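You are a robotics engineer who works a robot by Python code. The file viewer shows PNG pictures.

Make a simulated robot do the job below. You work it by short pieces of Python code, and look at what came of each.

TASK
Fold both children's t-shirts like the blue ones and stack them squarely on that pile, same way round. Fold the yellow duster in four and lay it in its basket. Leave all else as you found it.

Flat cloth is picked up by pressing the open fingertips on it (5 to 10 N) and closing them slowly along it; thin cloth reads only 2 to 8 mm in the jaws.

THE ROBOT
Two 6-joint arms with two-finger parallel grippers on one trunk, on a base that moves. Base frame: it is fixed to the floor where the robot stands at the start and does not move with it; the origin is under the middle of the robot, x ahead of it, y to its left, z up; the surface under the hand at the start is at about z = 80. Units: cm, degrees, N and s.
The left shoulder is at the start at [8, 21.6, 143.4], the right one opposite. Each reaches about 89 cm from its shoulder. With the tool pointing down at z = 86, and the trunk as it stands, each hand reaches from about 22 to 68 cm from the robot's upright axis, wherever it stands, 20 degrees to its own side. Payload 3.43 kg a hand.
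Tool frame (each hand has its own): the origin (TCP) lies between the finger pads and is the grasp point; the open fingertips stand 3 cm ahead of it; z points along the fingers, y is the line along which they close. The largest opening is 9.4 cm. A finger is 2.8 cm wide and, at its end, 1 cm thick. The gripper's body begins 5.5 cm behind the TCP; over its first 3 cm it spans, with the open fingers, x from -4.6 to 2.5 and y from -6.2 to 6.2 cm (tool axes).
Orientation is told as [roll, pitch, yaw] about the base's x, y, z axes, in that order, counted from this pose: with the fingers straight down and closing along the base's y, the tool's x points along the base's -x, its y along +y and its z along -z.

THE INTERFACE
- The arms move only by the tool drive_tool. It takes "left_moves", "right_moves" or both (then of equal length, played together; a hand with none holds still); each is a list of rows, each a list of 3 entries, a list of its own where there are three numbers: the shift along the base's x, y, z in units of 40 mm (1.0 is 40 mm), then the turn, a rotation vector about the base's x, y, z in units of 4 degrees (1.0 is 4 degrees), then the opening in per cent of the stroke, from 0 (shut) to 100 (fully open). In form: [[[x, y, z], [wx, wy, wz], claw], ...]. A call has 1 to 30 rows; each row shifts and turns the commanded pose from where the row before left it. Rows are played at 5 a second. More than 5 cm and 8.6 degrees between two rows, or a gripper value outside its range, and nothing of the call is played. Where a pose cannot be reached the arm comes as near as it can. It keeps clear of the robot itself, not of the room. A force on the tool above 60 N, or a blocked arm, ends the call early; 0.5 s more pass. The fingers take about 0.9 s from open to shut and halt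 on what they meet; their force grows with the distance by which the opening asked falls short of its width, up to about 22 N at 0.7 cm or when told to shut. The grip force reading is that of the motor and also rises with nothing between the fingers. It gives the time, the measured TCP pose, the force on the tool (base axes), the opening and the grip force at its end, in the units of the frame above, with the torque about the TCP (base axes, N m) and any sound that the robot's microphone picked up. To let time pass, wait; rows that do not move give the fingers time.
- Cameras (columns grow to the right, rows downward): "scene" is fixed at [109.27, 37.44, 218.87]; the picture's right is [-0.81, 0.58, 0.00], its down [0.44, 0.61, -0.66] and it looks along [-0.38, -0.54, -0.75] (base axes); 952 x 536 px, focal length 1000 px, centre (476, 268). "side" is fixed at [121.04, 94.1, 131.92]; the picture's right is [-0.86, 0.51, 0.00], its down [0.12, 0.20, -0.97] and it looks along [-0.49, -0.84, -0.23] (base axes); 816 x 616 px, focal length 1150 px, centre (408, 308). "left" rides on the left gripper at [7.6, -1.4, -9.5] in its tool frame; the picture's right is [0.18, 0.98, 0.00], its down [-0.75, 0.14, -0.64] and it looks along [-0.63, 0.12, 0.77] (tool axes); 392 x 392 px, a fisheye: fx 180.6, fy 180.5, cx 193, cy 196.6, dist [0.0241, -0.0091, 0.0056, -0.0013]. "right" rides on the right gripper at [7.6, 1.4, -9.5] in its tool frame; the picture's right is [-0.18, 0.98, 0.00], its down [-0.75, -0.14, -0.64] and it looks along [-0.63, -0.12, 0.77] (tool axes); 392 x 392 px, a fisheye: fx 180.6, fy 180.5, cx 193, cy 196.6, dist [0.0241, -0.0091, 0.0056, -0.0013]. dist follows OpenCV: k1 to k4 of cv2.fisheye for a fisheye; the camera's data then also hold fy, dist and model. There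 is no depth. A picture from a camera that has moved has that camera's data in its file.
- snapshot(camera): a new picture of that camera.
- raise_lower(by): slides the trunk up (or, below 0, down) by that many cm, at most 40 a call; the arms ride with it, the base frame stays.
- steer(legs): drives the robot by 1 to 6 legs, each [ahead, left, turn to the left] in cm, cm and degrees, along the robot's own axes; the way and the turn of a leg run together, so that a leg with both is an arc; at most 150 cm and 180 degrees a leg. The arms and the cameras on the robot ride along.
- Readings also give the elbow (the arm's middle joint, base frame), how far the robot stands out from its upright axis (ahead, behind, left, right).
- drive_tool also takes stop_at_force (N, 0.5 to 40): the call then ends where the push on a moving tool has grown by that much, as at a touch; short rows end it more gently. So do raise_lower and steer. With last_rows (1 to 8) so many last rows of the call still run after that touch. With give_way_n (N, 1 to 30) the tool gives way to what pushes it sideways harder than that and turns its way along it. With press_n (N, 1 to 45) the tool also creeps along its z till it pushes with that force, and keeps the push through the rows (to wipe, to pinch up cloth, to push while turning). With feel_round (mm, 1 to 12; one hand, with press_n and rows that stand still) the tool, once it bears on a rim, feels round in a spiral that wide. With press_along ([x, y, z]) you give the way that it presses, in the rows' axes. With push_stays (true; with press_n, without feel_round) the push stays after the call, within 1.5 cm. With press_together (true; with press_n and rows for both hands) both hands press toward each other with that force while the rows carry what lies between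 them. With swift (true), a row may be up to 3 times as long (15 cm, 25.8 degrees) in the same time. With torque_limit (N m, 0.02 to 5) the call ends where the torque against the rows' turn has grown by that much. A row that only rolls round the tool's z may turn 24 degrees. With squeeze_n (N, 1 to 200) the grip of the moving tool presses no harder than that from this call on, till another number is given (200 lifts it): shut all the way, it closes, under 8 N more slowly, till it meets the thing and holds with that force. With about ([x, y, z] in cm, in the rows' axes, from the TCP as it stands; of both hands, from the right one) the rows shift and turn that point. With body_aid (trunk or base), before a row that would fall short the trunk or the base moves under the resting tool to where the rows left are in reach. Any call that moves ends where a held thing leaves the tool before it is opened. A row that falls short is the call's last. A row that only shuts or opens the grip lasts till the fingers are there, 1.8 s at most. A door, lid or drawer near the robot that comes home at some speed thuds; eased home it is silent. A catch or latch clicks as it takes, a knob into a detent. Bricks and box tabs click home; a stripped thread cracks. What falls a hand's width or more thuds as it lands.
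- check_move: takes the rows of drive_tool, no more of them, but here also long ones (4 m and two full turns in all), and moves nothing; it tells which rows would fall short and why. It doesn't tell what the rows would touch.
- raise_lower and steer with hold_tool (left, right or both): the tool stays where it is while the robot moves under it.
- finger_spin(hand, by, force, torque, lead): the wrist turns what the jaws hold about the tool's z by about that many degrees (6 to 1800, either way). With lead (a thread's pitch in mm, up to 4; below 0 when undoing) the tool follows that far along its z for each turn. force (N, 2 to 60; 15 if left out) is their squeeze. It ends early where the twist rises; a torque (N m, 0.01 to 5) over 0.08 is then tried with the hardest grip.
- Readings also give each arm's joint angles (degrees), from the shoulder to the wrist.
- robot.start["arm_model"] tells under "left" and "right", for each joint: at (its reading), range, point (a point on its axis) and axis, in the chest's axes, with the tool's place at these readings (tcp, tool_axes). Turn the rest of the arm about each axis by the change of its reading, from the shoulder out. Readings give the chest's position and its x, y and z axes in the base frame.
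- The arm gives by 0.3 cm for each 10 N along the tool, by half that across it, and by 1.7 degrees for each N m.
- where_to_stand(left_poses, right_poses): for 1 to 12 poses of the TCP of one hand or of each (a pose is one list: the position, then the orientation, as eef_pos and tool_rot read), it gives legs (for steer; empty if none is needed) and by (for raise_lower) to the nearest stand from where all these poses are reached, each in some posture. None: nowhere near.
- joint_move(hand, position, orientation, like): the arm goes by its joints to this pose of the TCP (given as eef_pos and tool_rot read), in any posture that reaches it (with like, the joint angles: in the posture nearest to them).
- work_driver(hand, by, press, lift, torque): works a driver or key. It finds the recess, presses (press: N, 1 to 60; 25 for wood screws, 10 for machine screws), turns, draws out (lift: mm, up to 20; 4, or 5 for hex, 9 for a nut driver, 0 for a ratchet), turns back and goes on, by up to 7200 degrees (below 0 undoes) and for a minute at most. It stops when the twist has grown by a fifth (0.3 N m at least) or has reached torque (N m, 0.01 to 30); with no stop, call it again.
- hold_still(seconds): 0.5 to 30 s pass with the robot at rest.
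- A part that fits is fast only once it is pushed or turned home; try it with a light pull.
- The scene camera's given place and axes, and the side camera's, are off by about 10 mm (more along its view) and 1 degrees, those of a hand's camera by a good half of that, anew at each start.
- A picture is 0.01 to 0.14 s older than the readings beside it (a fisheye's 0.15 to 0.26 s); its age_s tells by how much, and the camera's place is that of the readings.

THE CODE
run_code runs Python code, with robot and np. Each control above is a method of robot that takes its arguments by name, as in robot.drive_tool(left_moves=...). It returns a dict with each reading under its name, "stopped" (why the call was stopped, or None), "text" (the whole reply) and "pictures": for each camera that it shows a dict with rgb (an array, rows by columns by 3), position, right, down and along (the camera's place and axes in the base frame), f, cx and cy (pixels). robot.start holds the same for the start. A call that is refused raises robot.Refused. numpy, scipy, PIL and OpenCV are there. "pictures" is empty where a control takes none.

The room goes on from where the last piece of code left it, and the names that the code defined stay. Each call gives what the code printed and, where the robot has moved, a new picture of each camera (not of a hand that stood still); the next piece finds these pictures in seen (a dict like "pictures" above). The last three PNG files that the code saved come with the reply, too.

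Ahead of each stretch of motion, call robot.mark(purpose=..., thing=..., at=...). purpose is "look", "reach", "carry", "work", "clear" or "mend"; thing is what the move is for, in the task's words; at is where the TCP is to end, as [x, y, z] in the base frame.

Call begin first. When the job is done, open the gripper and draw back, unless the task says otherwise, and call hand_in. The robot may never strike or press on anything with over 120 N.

Request:
begin()

```text
The code runs in /workdir/runs/start0.
time_s: 0.0
left_eef_pos: [53.74, -8.41, 105.99]
left_tool_rot: [-0.1, -0.1, 0.0]
left_force: [0.0, 0.0, 0.0]
left_ft_torque: [0.0, 0.0, 0.0]
left_opening: 9.39
left_grasp_force: 0.1
left_joint angles: [-33.2, 36.1, 0.0, 79.2, 0.0, -115.2, 33.2]
left_elbow: [28.4, 8.2, 116.3]
right_eef_pos: [35.68, -46.61, 93.65]
right_tool_rot: [0.0, 0.0, 0.0]
right_force: [0.0, 0.0, 0.0]
right_ft_torque: [0.0, 0.0, 0.0]
right_opening: 9.39
right_grasp_force: 0.0
right_joint angles: [42.1, 3.7, 0.0, 105.0, 0.0, -108.7, -42.1]
right_elbow: [12.5, -25.6, 107.5]
trunk travel left (down, up): [-76.6, 7.4]
robot x, y, heading: [0.21, -0.22, 0.3]
stands out: [59.0, 33.0, 31.0, 53.0]
chest position: [0.03, -0.02, 143.41]
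chest axes: [[1.0, 0.0, -0.0002], [0.0, 1.0, 0.0001], [0.0002, -0.0001, 1.0]]
at 0 s; pictures: scene, right, left, side
```

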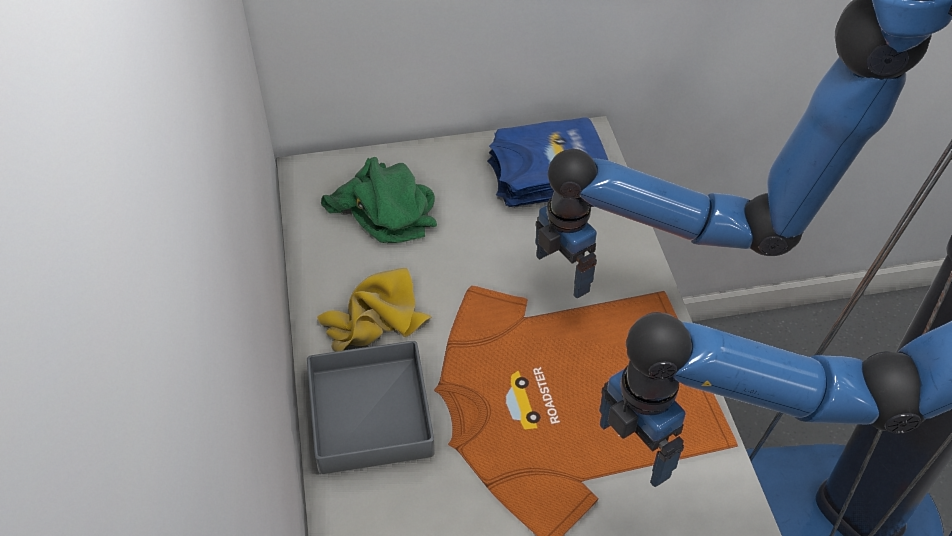

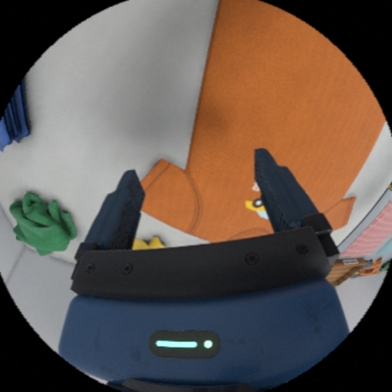

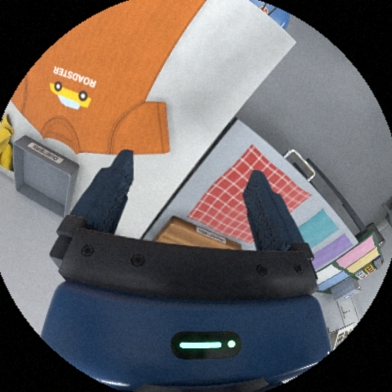

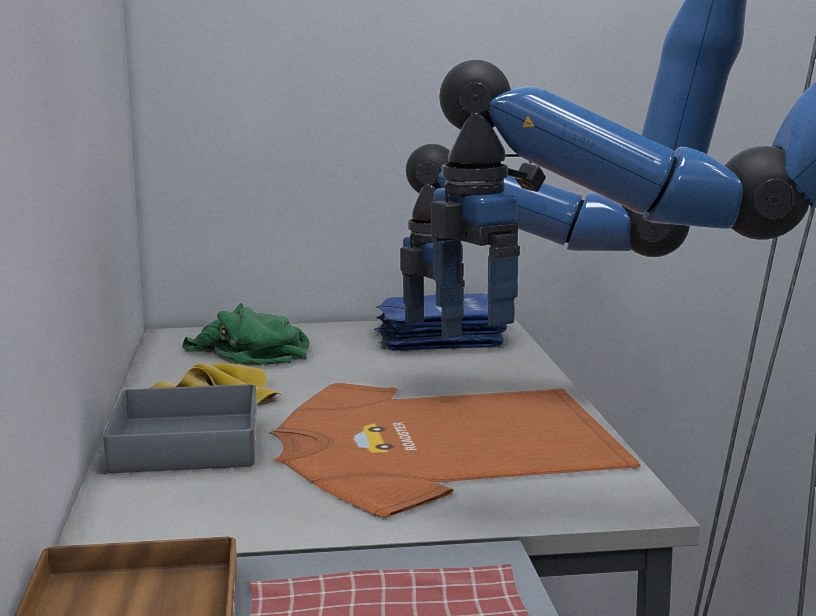

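```python
from PIL import Image
import cv2, os
print(os.getcwd())
print(robot.start.keys())
P=robot.start['pictures']
for k,v in P.items():
    print(k,{a:(b if a!='rgb' else b.shape) for a,b in v.items()})
    Image.fromarray(v['rgb']).save(f'/tmp/s0_{k}.png')
def crop(pic,box,s,name):
    im=Image.fromarray(pic['rgb']).crop(box)
    im=im.resize((im.width*s,im.height*s),Image.LANCZOS); im.save(name)
crop(P['scene'],(470,100,640,220),6,'a.png')
crop(P['left'],(0,0,392,392),3,'b.png')
crop(P['side'],(340,270,560,370),5,'c.png')
print(robot.start['arm_model'])
```

```text
/workdir/runs/start0
dict_keys(['stopped', 'text', 'time_s', 'left_eef_pos', 'left_tool_rot', 'left_force', 'left_ft_torque', 'left_opening', 'left_grasp_force', 'left_joint angles', 'left_elbow', 'right_eef_pos', 'right_tool_rot', 'right_force', 'right_ft_torque', 'right_opening', 'right_grasp_force', 'right_joint angles', 'right_elbow', 'trunk travel left (down, up)', 'robot x, y, heading', 'stands out', 'chest position', 'chest axes', 'pictures', 'arm_model'])
scene {'position': array([109.27,  37.44, 218.87]), 'right': array([-0.8144,  0.5803,  0.    ]), 'down': array([ 0.4361,  0.612 , -0.6598]), 'along': array([-0.3829, -0.5373, -0.7514]), 'f': 1000.2, 'cx': 476.0, 'cy': 268.0, 'age_s': 0.09, 'rgb': (536, 952, 3)}
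right {'position': array([ 28.  , -45.15, 103.09]), 'right': array([ 1.846e-01,  9.828e-01, -9.000e-04]), 'down': array([ 0.7548, -0.1412,  0.6406]), 'along': array([ 0.6294, -0.119 , -0.7679]), 'f': 180.6, 'cx': 193.0, 'cy': 196.6, 'fy': 180.5, 'dist': array([ 0.0241, -0.0091,  0.0056, -0.0013]), 'model': 'fisheye', 'age_s': 0.225, 'rgb': (392, 392, 3)}
left {'position': array([ 46.09,  -9.78, 115.47]), 'right': array([-1.840e-01,  9.829e-01, -8.000e-04]), 'down': array([0.754 , 0.1417, 0.6414]), 'along': array([ 0.6305,  0.1175, -0.7672]), 'f': 180.6, 'cx': 193.0, 'cy': 196.6, 'fy': 180.5, 'dist': array([ 0.0241, -0.0091,  0.0056, -0.0013]), 'model': 'fisheye', 'age_s': 0.215, 'rgb': (392, 392, 3)}
side {'position': array([121.04,  94.1 , 131.92]), 'right': array([-0.8628,  0.5055,  0.    ]), 'down': array([ 0.1155,  0.1972, -0.9735]), 'along': array([-0.4922, -0.84  , -0.2286]), 'f': 1149.5, 'cx': 408.0, 'cy': 308.0, 'age_s': 0.078, 'rgb': (616, 816, 3)}
{'left': {'at': [-33.23, 36.07, 0.0, 79.21, 0.01, -115.19, 33.22], 'range': [[-107.0, 107.0], [-66.0, 124.0], [0.0, 0.0], [2.0, 147.0], [-164.0, 164.0], [-115.0, 115.0], [-172.0, 172.0]], 'point': [[7.97, 21.58, 10.21], [7.97, 21.58, 0.02], [13.33, 18.07, -8.77], [28.33, 8.24, -27.09], [37.34, 2.34, -26.1], [53.67, -8.36, -16.87], [53.68, -8.37, -23.87]], 'axis': [[-0.0002, 0.0001, 1.0], [-0.548, -0.8365, 0.0], [0.0, 0.0, 0.0], [-0.548, -0.8365, 0.0], [-0.7563, 0.4955, -0.4273], [-0.5481, -0.8364, 0.0001], [-0.0015, 0.0011, 1.0]], 'slides': [False, False, False, False, False, False, False], 'tcp': [53.7, -8.38, -37.37], 'tool_axes': [[-1.0, 0.0002, -0.0015], [0.0002, 1.0, -0.0011], [0.0015, -0.0011, -1.0]]}, 'right': {'at': [42.13, 3.71, 0.0, 105.01, -0.02, -108.7, -42.1], 'range': [[-107.0, 107.0], [-66.0, 124.0], [0.0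, 0.0], [2.0, 147.0], [-164.0, 164.0], [-115.0, 115.0], [-172.0, 172.0]], 'point': [[7.97, -21.55, 10.21], [7.97, -21.55, 0.03], [8.49, -22.02, -10.82], [12.45, -25.6, -35.9], [20.47, -32.85, -36.14], [35.64, -46.57, -29.21], [35.64, -46.58, -36.21]], 'axis': [[0.0002, -0.0001, -1.0], [-0.6709, -0.7416, -0.0001], [0.0, 0.0, 0.0], [-0.6709, -0.7416, -0.0001], [0.7023, -0.6353, 0.3211], [-0.6709, -0.7415, 0.0003], [0.0002, -0.0006, -1.0]], 'slides': [False, False, False, False, False, False, False], 'tcp': [35.64, -46.58, -49.71], 'tool_axes': [[-1.0, 0.0006, -0.0002], [0.0006, 1.0, -0.0006], [0.0002, -0.0006, -1.0]]}}
at 0 s; pictures: a.png, b.png, c.png
```

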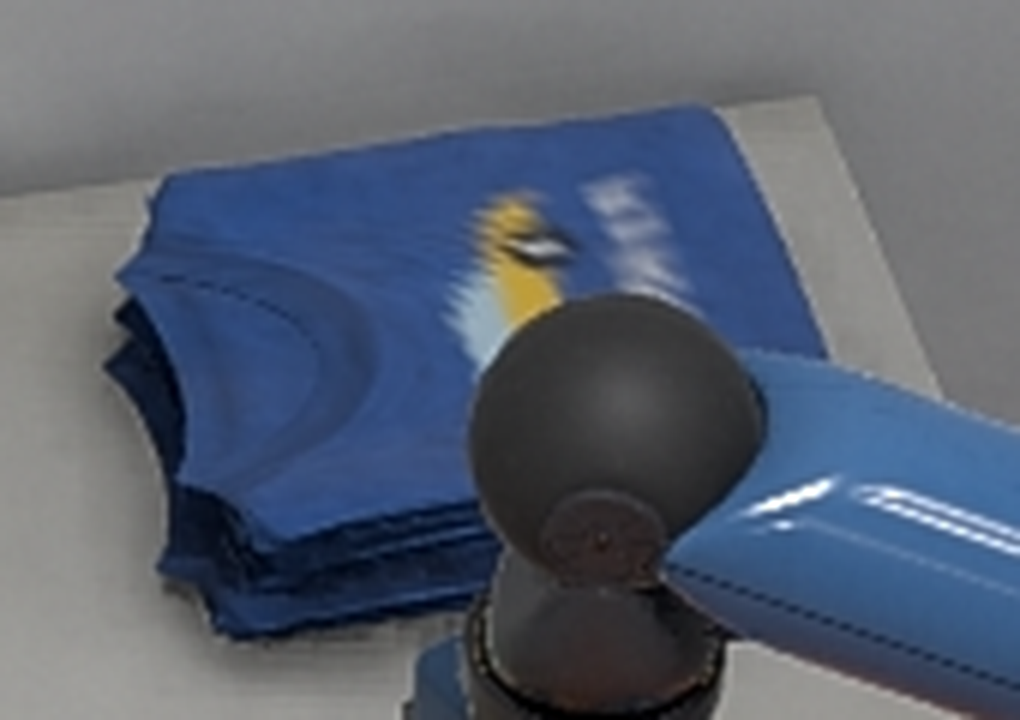

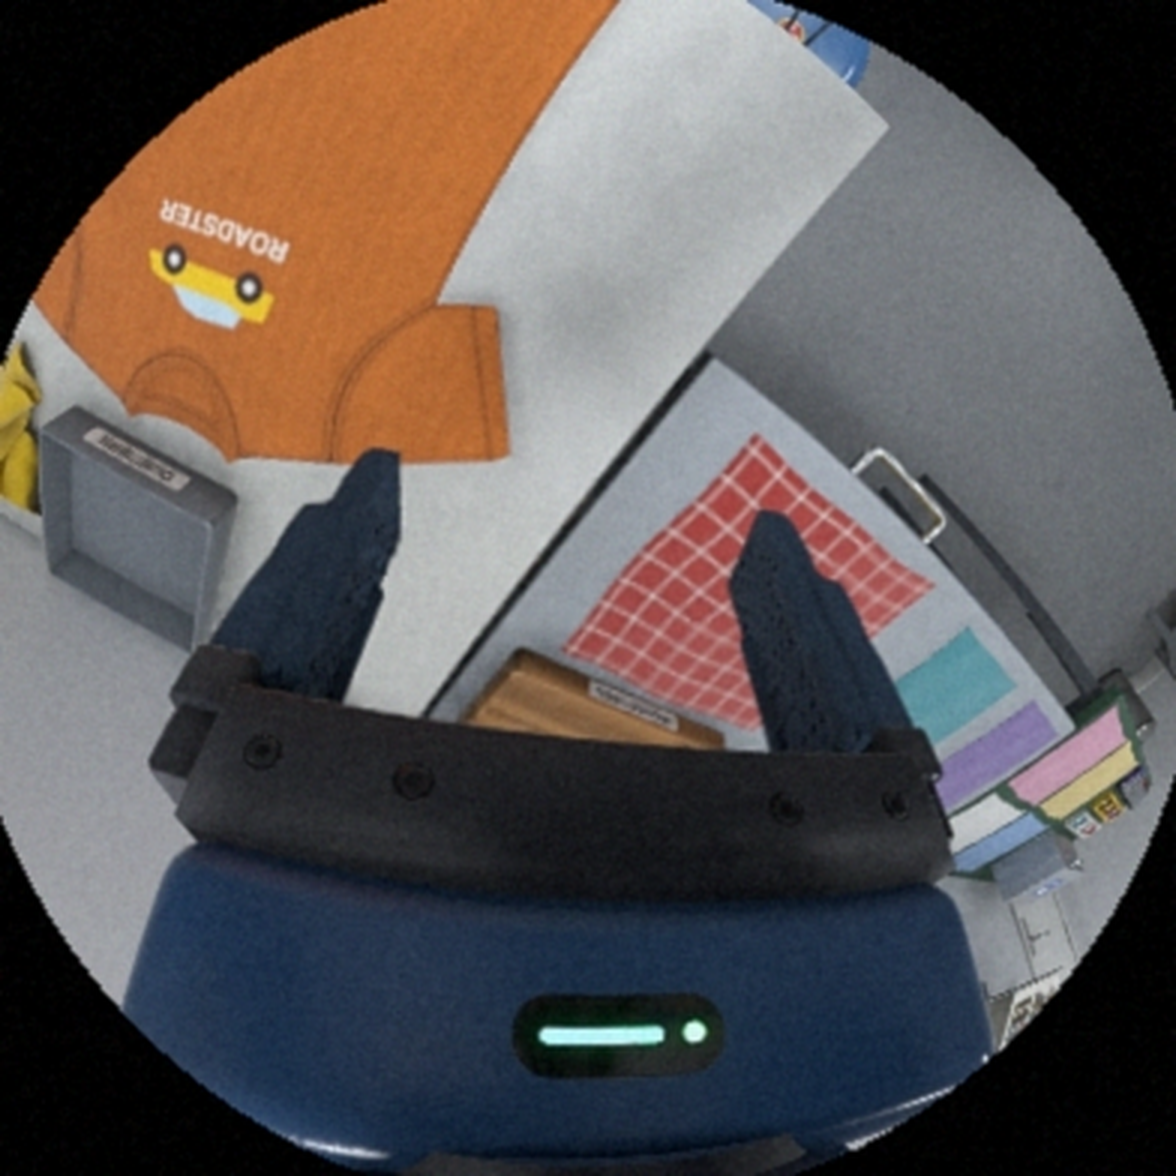

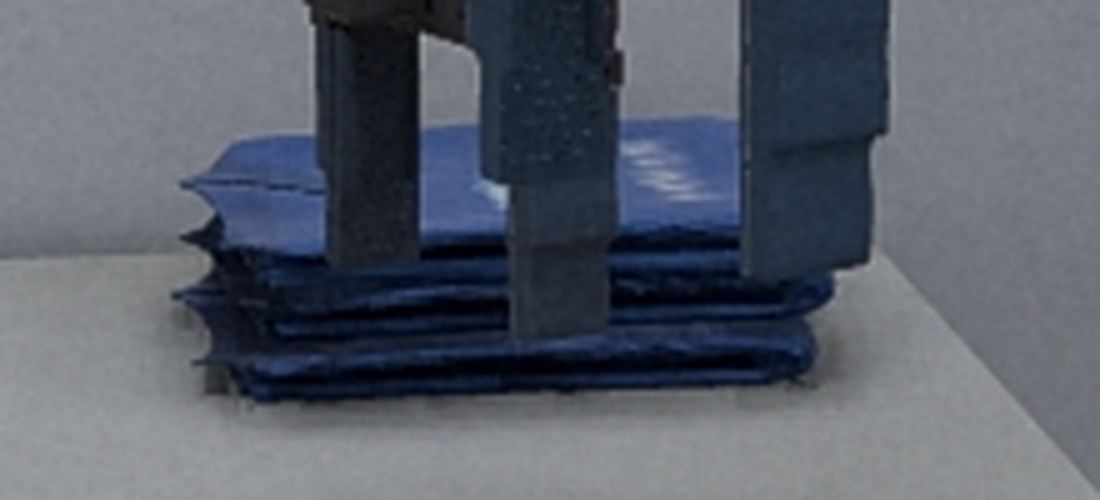

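```python
def ray(pic,u,v):
    u=np.asarray(u,float);v=np.asarray(v,float)
    x=(u-pic['cx'])/pic['f']; y=(v-pic['cy'])/pic.get('fy',pic['f'])
    if pic.get('model')=='fisheye':
        td=np.hypot(x,y); k=pic['dist']; t=td.copy()
        for _ in range(20):
            t=td/(1+k[0]*t**2+k[1]*t**4+k[2]*t**6+k[3]*t**8)
        s=np.sin(t)/np.maximum(td,1e-9); x=x*s;y=y*s;z=np.cos(t)
    else: z=np.ones_like(x)
    d=x[...,None]*pic['right']+y[...,None]*pic['down']+z[...,None]*pic['along']
    return d/np.linalg.norm(d,axis=-1,keepdims=True)
def bp(pic,u,v,z=80):
    d=ray(pic,u,v); p=np.array(pic['position']); t=(z-p[2])/d[...,2]
    return p+d*t[...,None]
def proj(pic,X):
    X=np.asarray(X,float)-pic['position']
    x=X@pic['right'];y=X@pic['down'];z=X@pic['along']
    if pic.get('model')=='fisheye':
        r=np.hypot(x,y);t=np.arctan2(r,z);k=pic['dist']
        td=t*(1+k[0]*t**2+k[1]*t**4+k[2]*t**6+k[3]*t**8)
        s=td/np.maximum(r,1e-9)
        return np.stack([pic['cx']+pic['f']*x*s,pic['cy']+pic['fy']*y*s],-1)
    return np.stack([pic['cx']+pic['f']*x/z,pic['cy']+pic['f']*y/z],-1)
def tri(obs):
    A=np.zeros((3,3));b=np.zeros(3)
    for pic,u,v in obs:
        d=ray(pic,u,v);M=np.eye(3)-np.outer(d,d);A+=M;b+=M@pic['position']
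    X=np.linalg.solve(A,b)
    return X,[np.round(proj(p,X)-[u,v],1) for p,u,v in obs]
sc=P['scene'];sd=P['side']
for n,(u,v) in dict(tabFR=(277,157),tabNR=(606,116),tabN=(780,535),tabF=(306,535),hemR=(666,292),hemL=(737,446),pitR=(525,317),pitL=(583,481),slR1=(527,298),slR2=(471,286),slL1=(598,497),colR=(435,390),colL=(449,445)).items():
    print(n,bp(sc,u,v).round(1))
print('tri hemL',tri([(sc,737,446),(sd,640,466)]))
print('tri hemR',tri([(sc,666,292),(sd,565,389)]))
print('tri slL1',tri([(sc,598,497),(sd,453,490),(P['left'],166,102)]))
print('tri tab FR',tri([(sc,277,157),(sd,145,328)]))
print('tri slR2',tri([(sc,471,286),(sd,334,383),(P['right'],161,158)]))
print('tri slR1',tri([(sc,527,298),(sd,397,388),(P['right'],184,168)]))
print('tab NL',tri([(sd,699,526),(P['left'],296,42.5)]))
```

```text
tabFR [  54.1 -110.1   80. ]
tabNR [ -9.1 -80.9  80. ]
tabN [32.3  7.9 80. ]
tabF [ 90.1 -33.3  80. ]
hemR [ 13.9 -37.2  80. ]
hemL [26.5 -6.8 80. ]
pitR [ 38.1 -47.4  80. ]
pitL [ 50.5 -16.3  80. ]
slR1 [ 35.2 -50.7  80. ]
slR2 [ 41.8 -58.8  80. ]
slL1 [ 50.4 -12.8  80. ]
colR [ 59.8 -43.8  80. ]
colL [ 63.9 -33.7  80. ]
tri hemL (array([27.43439749, -7.09637402, 80.32390285]), [array([-4.9,  0.7]), array([ 6.2, -1.4])])
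tri hemR (array([ 15.14508516, -37.43863207,  80.34052407]), [array([-5.9,  1.1]), array([ 6.9, -1.6])])
tri slL1 (array([ 51.98432194, -12.98229061,  80.60007016]), [array([-8.2,  2.5]), array([ 1.2, -5.2]), array([ 4.3, -4.5])])
tri tab FR (array([  55.69708837, -111.62711819,   78.91788449]), [array([-9.4,  2.8]), array([10.9, -1.6])])
tri slR2 (array([ 42.56554574, -56.17205996,  79.61578056]), [array([ 5. , 12.5]), array([20.3,  4.5]), array([-18.1,  23.3])])
tri slR1 (array([ 38.65453641, -48.48962999,  82.50082901]), [array([-7.5,  7.5]), array([ 4.3, -9.8]), array([-1.1, -7.7])])
tab NL (array([33.99053529,  8.33904374, 79.31415874]), [array([-3.4,  1.6]), array([ 1.6, -0.9])])
at 0 s; pictures: none, as the robot has not moved
```

```python
from PIL import ImageDraw
TH=np.radians(-25.0)
A=np.array([np.cos(TH),np.sin(TH),0]);L=np.array([-np.sin(TH),np.cos(TH),0]);Z=np.array([0,0,1.])
def W(a,l,z=80): return a*A+l*L+z*Z
def T(p): p=np.asarray(p,float); return np.stack([p@A,p@L,p[...,2]],-1)
def ortho(pic,name=None,ar=(15,105),lr=(-85,50),z=80,s=8,grid=5,pts=[]):
    # up = away (a), left = +l
    aa=ar[1]-(np.arange(int((ar[1]-ar[0])*s))+.5)/s; ll=lr[1]-(np.arange(int((lr[1]-lr[0])*s))+.5)/s
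    AA,LL=np.meshgrid(aa,ll,indexing='ij')
    X=AA[...,None]*A+LL[...,None]*L+z*Z
    uv=proj(pic,X).astype(np.float32)
    im=cv2.remap(pic['rgb'],uv[...,0],uv[...,1],cv2.INTER_CUBIC)
    raw=im.copy()
    im=Image.fromarray(im);d=ImageDraw.Draw(im,'RGBA')
    if grid:
        for a in range(int(np.ceil(ar[0]/grid))*grid,int(ar[1])+1,grid):
            y=(ar[1]-a)*s;d.line([(0,y),(im.width,y)],fill=(255,255,255,90 if a%10==0 else 40));d.text((2,y-10),str(a),fill=(255,0,0,255))
        for l in range(int(np.ceil(lr[0]/grid))*grid,int(lr[1])+1,grid):
            x=(lr[1]-l)*s;d.line([(x,0),(x,im.height)],fill=(255,255,255,90 if l%10==0 else 40));d.text((x+2,2),str(l),fill=(255,0,0,255))
    for (a,l) in pts:
        x=(lr[1]-l)*s;y=(ar[1]-a)*s;d.ellipse([x-3,y-3,x+3,y+3],outline=(0,255,255,255))
    if name: im.save(name)
    return raw
ortho(P['scene'],'a.png');ortho(P['left'],'b.png');ortho(P['right'],'c.png');
```

```text
at 0 s; pictures: a.png, b.png, c.png
```

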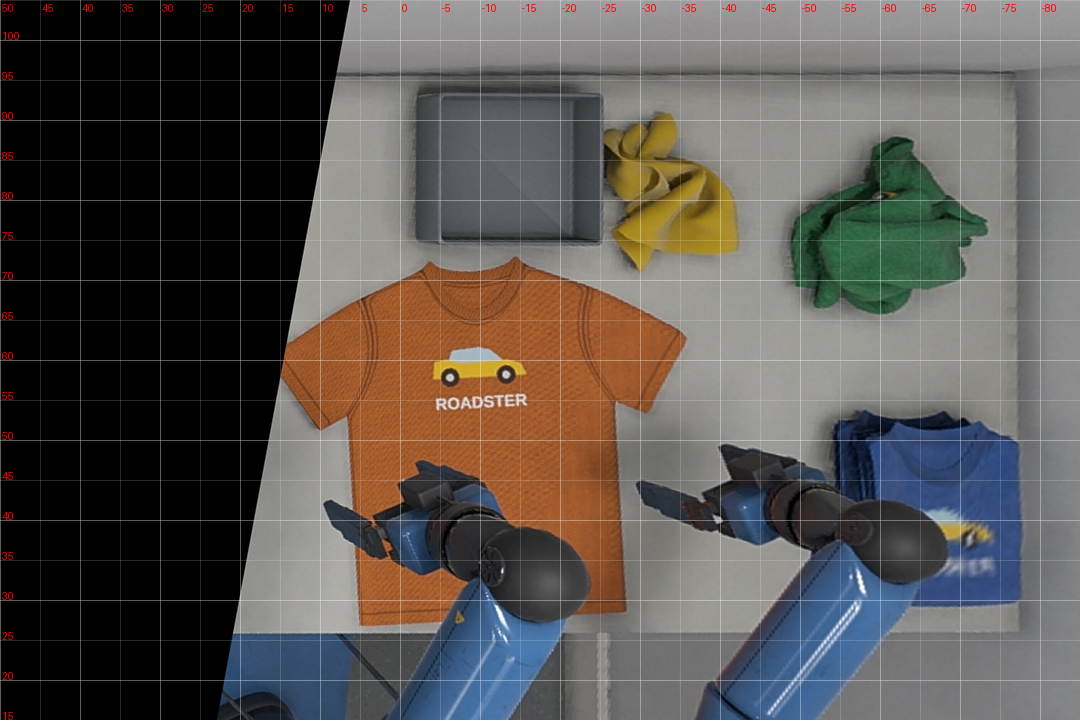

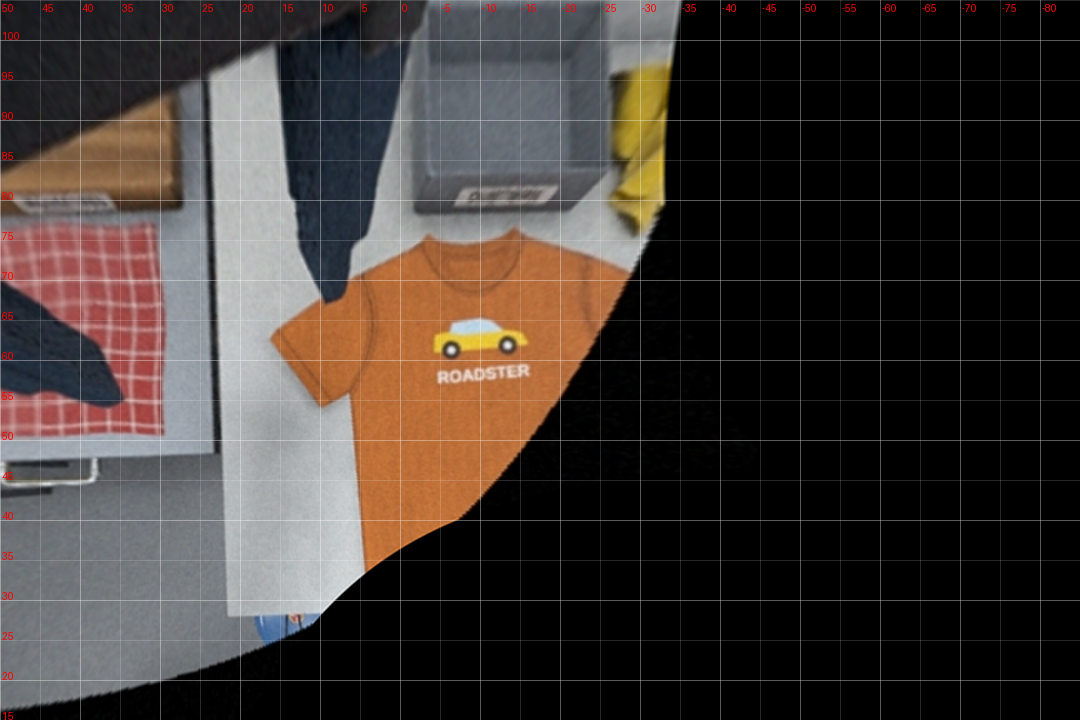

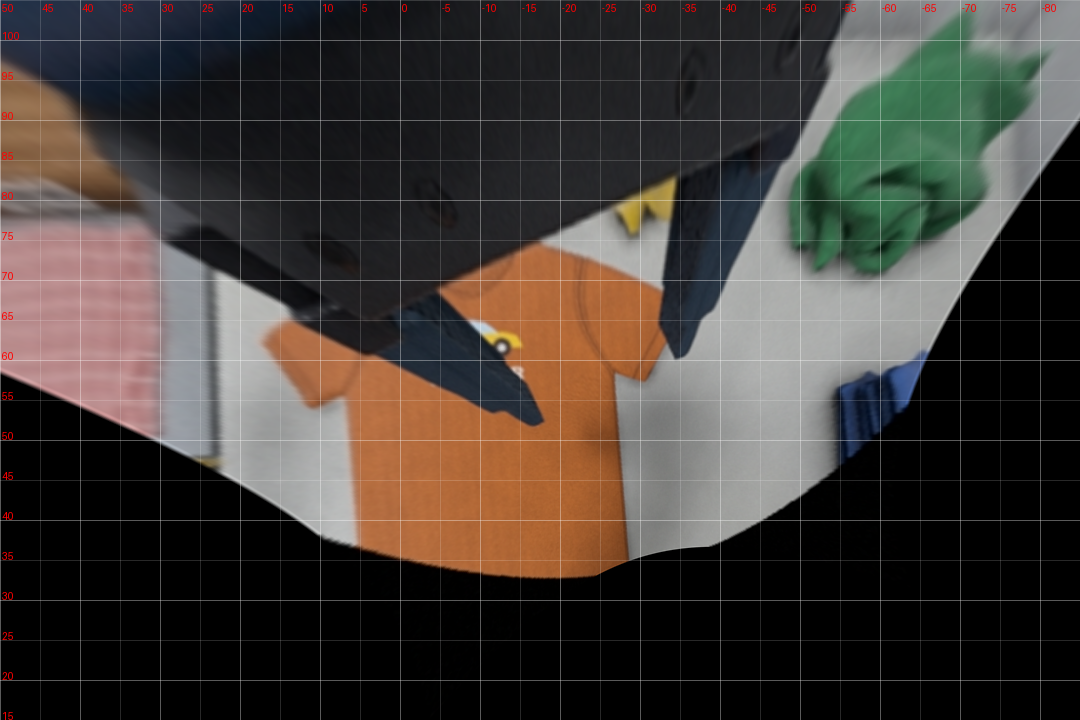

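```python
def zoom(pic,box,s,name=None,step=10,pts=[],gam=1.0):
    rgb=pic['rgb']
    if gam!=1: rgb=(255*(rgb/255.)**gam).astype(np.uint8)
    im=Image.fromarray(rgb).crop(box)
    im=im.resize((int(im.width*s),int(im.height*s)),Image.BICUBIC);d=ImageDraw.Draw(im,'RGBA')
    if step:
        for u in range((box[0]//step+1)*step,box[2],step):
            x=(u+.5-box[0])*s;d.line([(x,0),(x,8)],fill=(255,0,0,255));d.line([(x,0),(x,im.height)],fill=(255,255,255,35));d.text((x+2,8),str(u),fill=(255,0,0,255))
        for v in range((box[1]//step+1)*step,box[3],step):
            y=(v+.5-box[1])*s;d.line([(0,y),(8,y)],fill=(255,0,0,255));d.line([(0,y),(im.width,y)],fill=(255,255,255,35));d.text((9,y-5),str(v),fill=(255,0,0,255))
    for u,v in pts:
        x=(u+.5-box[0])*s;y=(v+.5-box[1])*s;d.ellipse([x-2,y-2,x+2,y+2],fill=(0,255,255,255))
    if name: im.save(name)
    return im
def hcat(ims,name):
    o=Image.new('RGB',(sum(i.width for i in ims),max(i.height for i in ims)));x=0
    for i in ims:o.paste(i,(x,0));x+=i.width
    o.save(name)
from scipy.spatial.transform import Rotation as Ro
R0=np.diag([-1.,1,-1])
def Rtool(rpy): return Ro.from_euler('xyz',rpy,degrees=True).as_matrix()@R0
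def tips(r,h):
    p=np.array(r[h+'_eef_pos']);R=Rtool(r[h+'_tool_rot']);o=r[h+'_opening']/2
    return np.array([p+R@np.array([x,sg*(o+y),3]) for sg in(-1,1) for x in(-1.4,1.4) for y in(0,1)])
S=robot.start
tp=np.vstack([tips(S,'left'),tips(S,'right')])
hcat([zoom(sc,(520,210,620,310),6,pts=proj(sc,tp),gam=.7),zoom(sc,(590,390,700,500),6,pts=proj(sc,tp),gam=.7)],'a.png')
zoom(sd,(390,220,540,350),7,'b.png',pts=proj(sd,tp),gam=.7)
hcat([zoom(P['left'],(90,130,310,260),3,pts=proj(P['left'],tips(S,'left')),gam=.7),zoom(P['right'],(90,130,310,260),3,pts=proj(P['right'],tips(S,'right')),gam=.7)],'c.png')
```

```text
at 0 s; pictures: a.png, b.png, c.png
```

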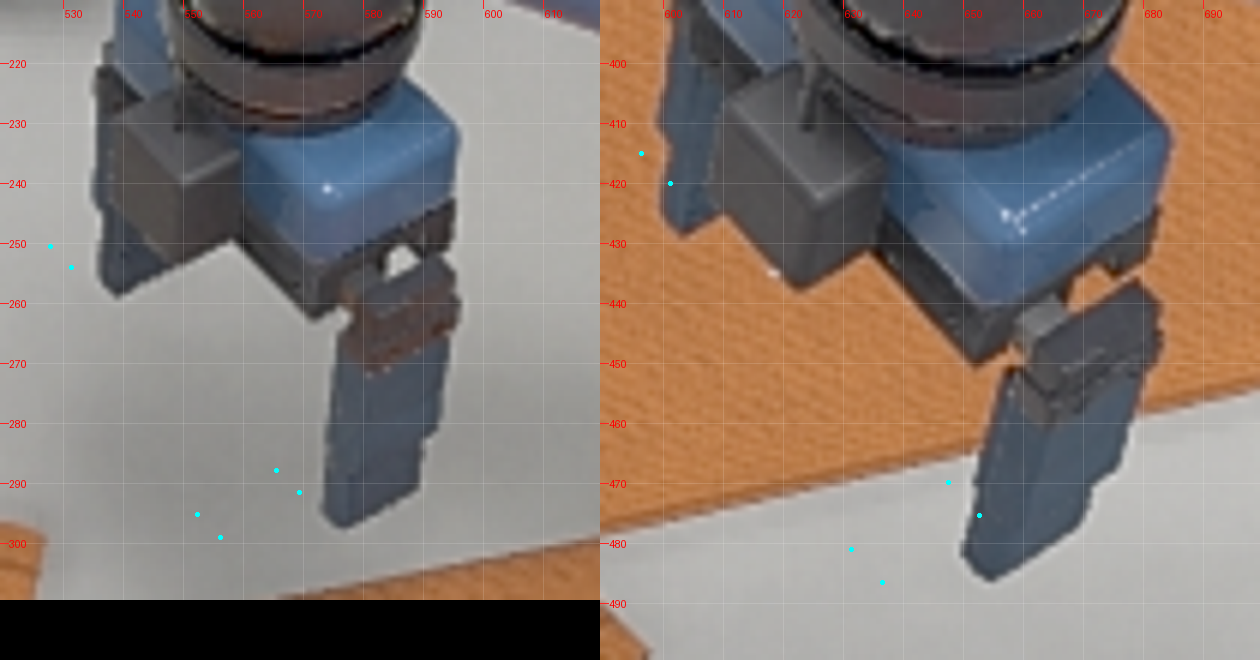

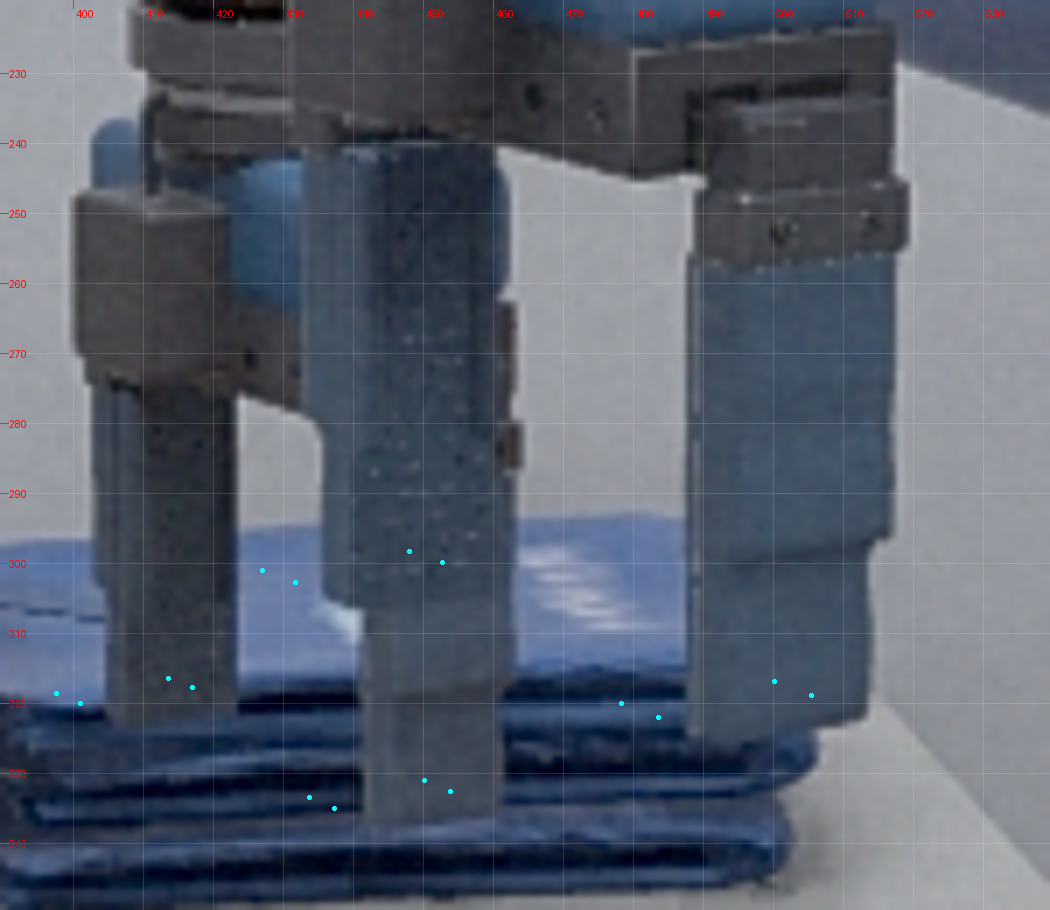

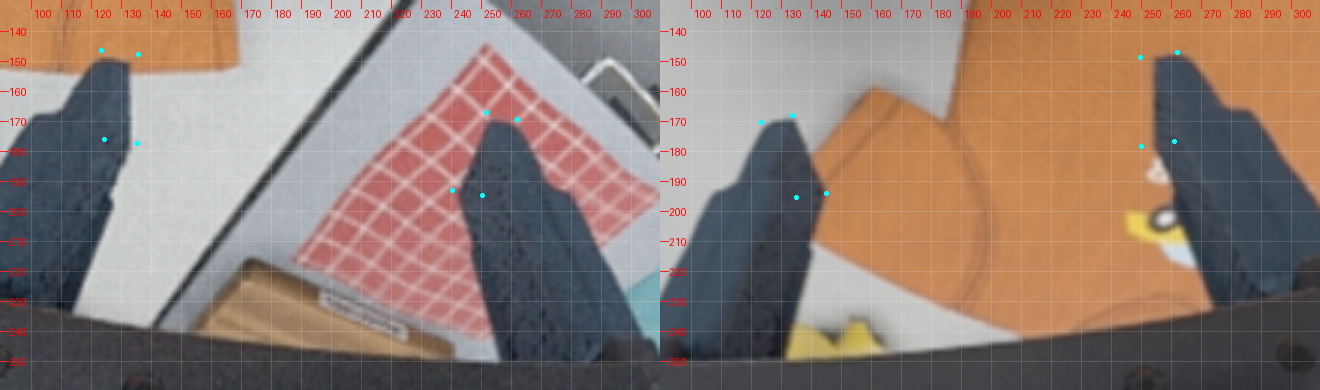

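```python
zoom(sc,(420,270,760,536),4,'a.png',step=20)
zoom(sd,(260,370,710,560),3,'b.png',step=20)
hcat([zoom(P['left'],(0,50,190,220),4,step=20),zoom(P['right'],(140,140,370,250),3,step=20)],'c.png')
```

```text
at 0 s; pictures: a.png, b.png, c.png
```

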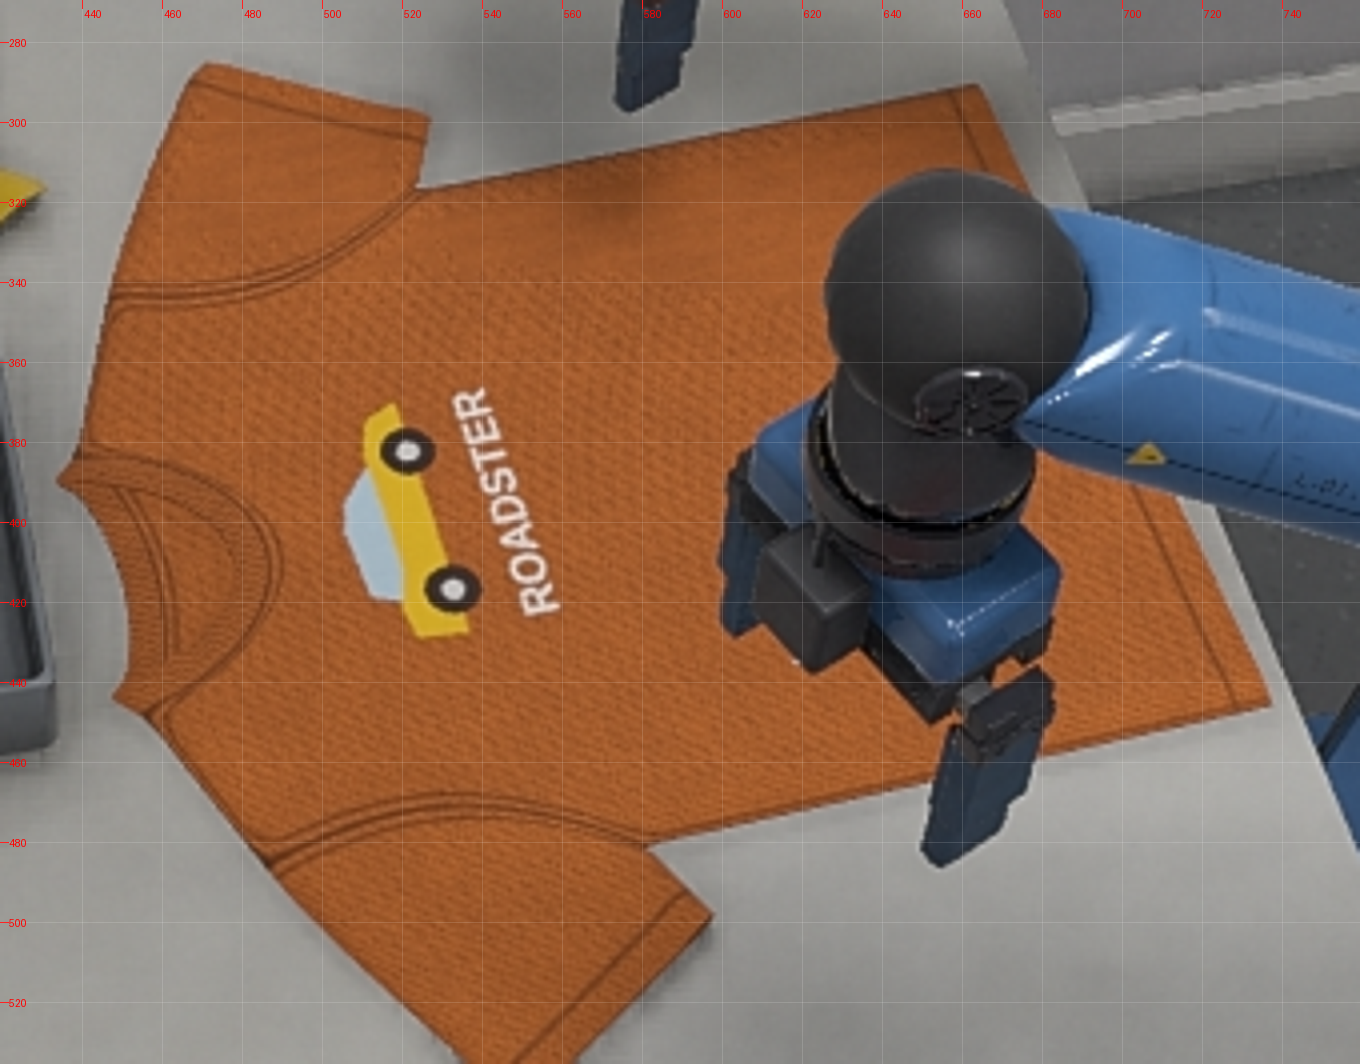

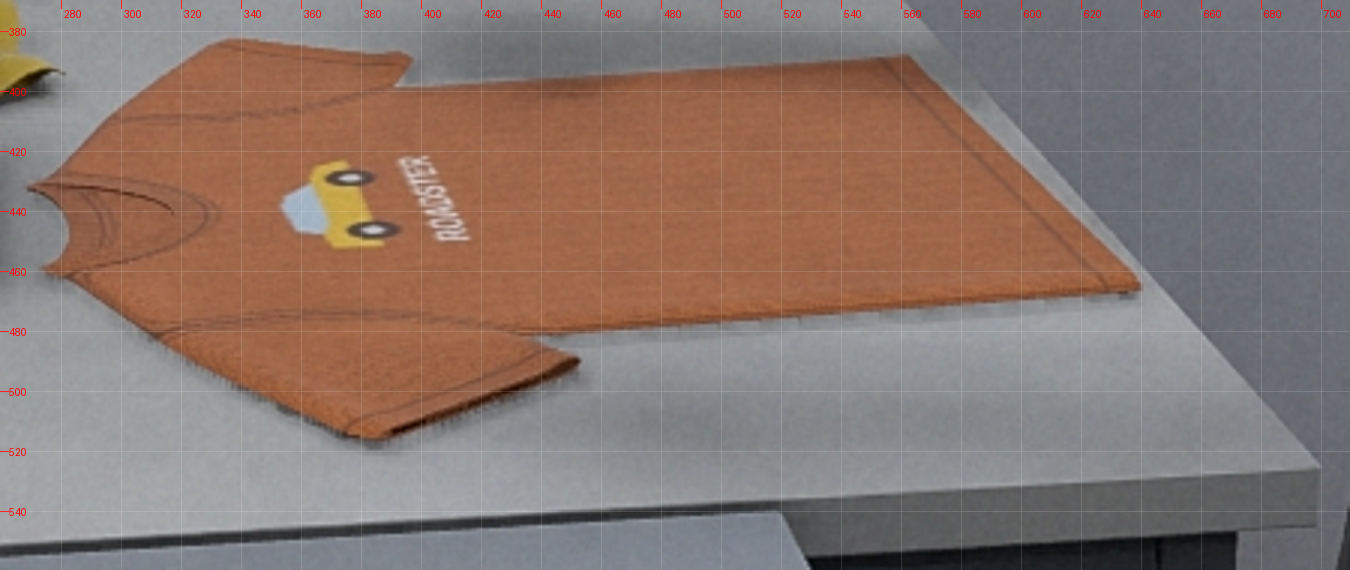

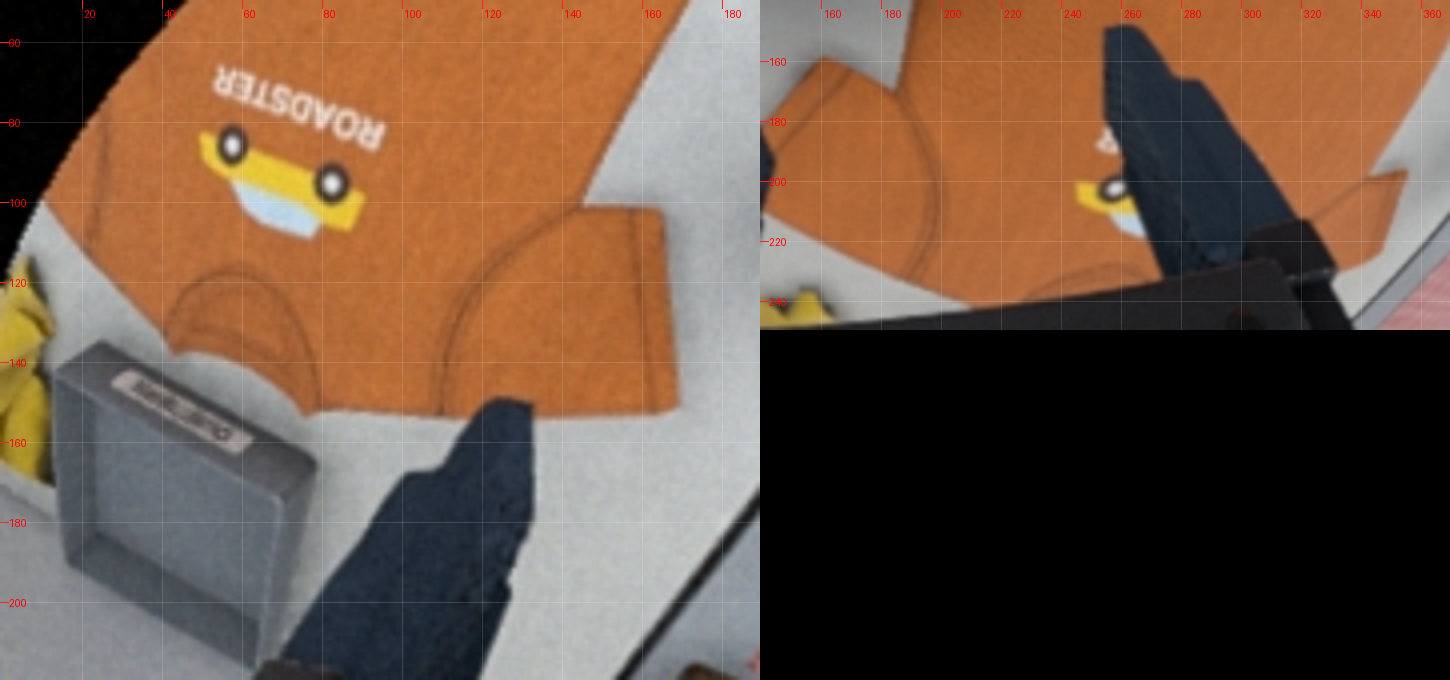

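```python
from scipy.optimize import least_squares
def corr(pic,c):
    # c: rotvec (rad) & shift (cm) in the camera's own axes
    M=np.array([pic['right'],pic['down'],pic['along']]).T
    M2=M@Ro.from_rotvec(c[:3]).as_matrix()
    q=dict(pic);q['position']=np.array(pic['position'])+M@c[3:6];q['right'],q['down'],q['along']=M2.T
    return q
CN=['scene','side','left','right']
# free points: name -> (list of (cam,pic,u,v), z offset above table or None, sigma)
FP={
'wR':([('scene',sc,521.3,382.3),('side',sd,376.3,428.7),('left',P['left'],57.5,85.6),('right',P['right'],258,202.3)],.5,.2),
'wL':([('scene',sc,532.8,416.6),('side',sd,383.8,446.2),('left',P['left'],82.3,95.3)],.5,.2),
'colR':([('scene',sc,433.6,389.6),('side',sd,268.5,432),('left',P['left'],42.8,137.8)],.4,.3),
'colL':([('scene',sc,447.6,443.8),('side',sd,273.5,459),('left',P['left'],75.8,153.6)],.4,.3),
'pitR':([('scene',sc,523.5,316.6),('side',sd,390.5,398.5),('right',P['right'],184.5,170)],.4,.3),
'pitL':([('scene',sc,581,481.3),('left',P['left'],144.8,101),('right',P['right'],341.3,198.3)],.4,.3),
'slR1':([('scene',sc,527.3,298.5),('side',sd,397,389),('right',P['right'],161,158.3)],.5,.4),
'slL1':([('scene',sc,597.8,498.2),('side',sd,452.8,489.8),('left',P['left'],165,102),('right',P['right'],355.3,196.3)],.5,.4),
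'slL2':([('side',sd,386,515.5),('left',P['left'],169,151.5),('right',P['right'],346.5,224)],.4,.4),
'hemR':([('scene',sc,664.3,290.6),('side',sd,562.5,387.8)],.5,.3),
'hemL':([('scene',sc,737.3,445.8),('side',sd,639.7,465.5)],.3,.3),
'tabNL':([('side',sd,699.7,525),('left',P['left'],295.8,42)],0,.05),
'tabFR':([('scene',sc,277,157.5),('side',sd,145,328)],0,.1),
}
def tipc(r,h,x,y):
    return np.array(r[h+'_eef_pos'])+Rtool(r[h+'_tool_rot'])@np.array([x,y,3.])
KP=[]  # known points (cam,pic,X,u,v,sigma)
o=9.39/2
KP+=[('scene',sc,tipc(S,'right',-1.3,o+.9),576.7,297.5,1.2),('scene',sc,tipc(S,'right',1.3,o+.9),589.3,290.7,1.2),('scene',sc,tipc(S,'right',-1.3,-o),539,258.8,1.2),
('scene',sc,tipc(S,'left',-1.3,o+.9),654.5,486.3,1.2),('scene',sc,tipc(S,'left',1.3,o+.9),669.7,476.5,1.2),('scene',sc,tipc(S,'left',-1.3,-o),603,429,1.2),
('side',sd,tipc(S,'right',-1.3,o),441.3,336.5,1.2),('side',sd,tipc(S,'right',1.3,o+.9),461,335.8,1.2),('side',sd,tipc(S,'right',1.3,-o),423.3,321.5,1.2),
('side',sd,tipc(S,'left',-1.3,o),488,324.3,1.2),('side',sd,tipc(S,'left',1.3,o+.9),513.3,321.7,1.2),
('left',P['left'],tipc(S,'left',1.3,-o),132.7,150.5,1.5),('left',P['left'],tipc(S,'left',1.3,o),252.3,170,1.5),('left',P['left'],tipc(S,'left',-1.3,o),243,193.5,2),('left',P['left'],tipc(S,'left',-1.3,-o),133,178,2),
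('right',P['right'],tipc(S,'right',1.3,-o),134.3,169.5,1.5),('right',P['right'],tipc(S,'right',1.3,o),254.3,149,1.5),('right',P['right'],tipc(S,'right',-1.3,o),254.3,178.5,2),('right',P['right'],tipc(S,'right',-1.3,-o),144.7,193.5,2)]
ZT_prior=[80,1.0]
def solve(verbose=True):
    names=list(FP)
    x0=np.concatenate([np.zeros(24),[80.]]+[bp(FP[n][0][0][1],*FP[n][0][0][2:]) for n in names])
    def res(x,v=False):
        C={c:x[6*i:6*i+6] for i,c in enumerate(CN)};zt=x[24];r=[(zt-ZT_prior[0])/ZT_prior[1]]
        for c in CN:
            k=1 if c in('scene','side') else .55
            r+=list(C[c][:3]/np.radians(.8*k))+list(C[c][3:]/np.array([.8*k,.8*k,1.5*k]))
        for i,n in enumerate(names):
            X=x[25+3*i:28+3*i];ob,dz,sg=FP[n]
            if dz is not None:r.append((X[2]-zt-dz)/sg)
            for c,pic,u,vv in ob:
                e=proj(corr(pic,C[c]),X)-[u,vv];r+=list(e/.8)
                if v and np.hypot(*e)>1.2:print(n,c,e.round(1))
            if v:print(n,T(X).round(1))
        for c,pic,X,u,vv,sg in KP:
            e=proj(corr(pic,C[c]),X)-[u,vv];r+=list(e/sg)
            if v and np.hypot(*e)>1.2:print('KP',c,e.round(1))
        return np.array(r)
    s=least_squares(res,x0,loss='soft_l1',x_scale='jac');res(s.x,verbose)
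    C={c:s.x[6*i:6*i+6] for i,c in enumerate(CN)}
    for c in CN:print(c,np.degrees(C[c][:3]).round(2),C[c][3:].round(2))
    print('zt',s.x[24],s.cost)
    return C
CAL=solve()
def cal(pics): return {k:corr(v,CAL[k]) for k,v in pics.items() if k in CAL}
Q=cal(P)
ortho(Q['scene'],'a.png',z=80.3,lr=(-85,30),s=10);
```

```text
wR [ 61.4 -13.2  80.3]
wL [60.8 -6.3 80.4]
colR [ 76.  -14.2  80.1]
colL [75.1 -3.5 80.2]
pitR [ 58.4 -27.   80.2]
pitL [55.7  6.3 80.1]
slR1 [ 57.  -30.6  80.5]
slL1 [53.8  9.8 80.5]
slL2 [62.2 16.1 80.3]
hemR [ 32.1 -28.7  80.4]
hemL [29.7  4.2 80.3]
tabNL [28.1 21.4 79.9]
tabFR [100.4 -76.   79.9]
KP left [-1.6  1. ]
KP right [-0.8 -1. ]
scene [-0.1  -1.11 -1.  ] [-0.15  0.18  0.04]
side [ 0.02 -0.2   0.43] [-0.47 -0.41  0.98]
left [ 0.35 -0.2  -0.01] [ 0.1  -0.11  0.33]
right [-0.11  0.13  0.12] [-0.22 -0.1   0.39]
zt 79.87623140181712 8.62764473587907
at 0 s; pictures: a.png
```

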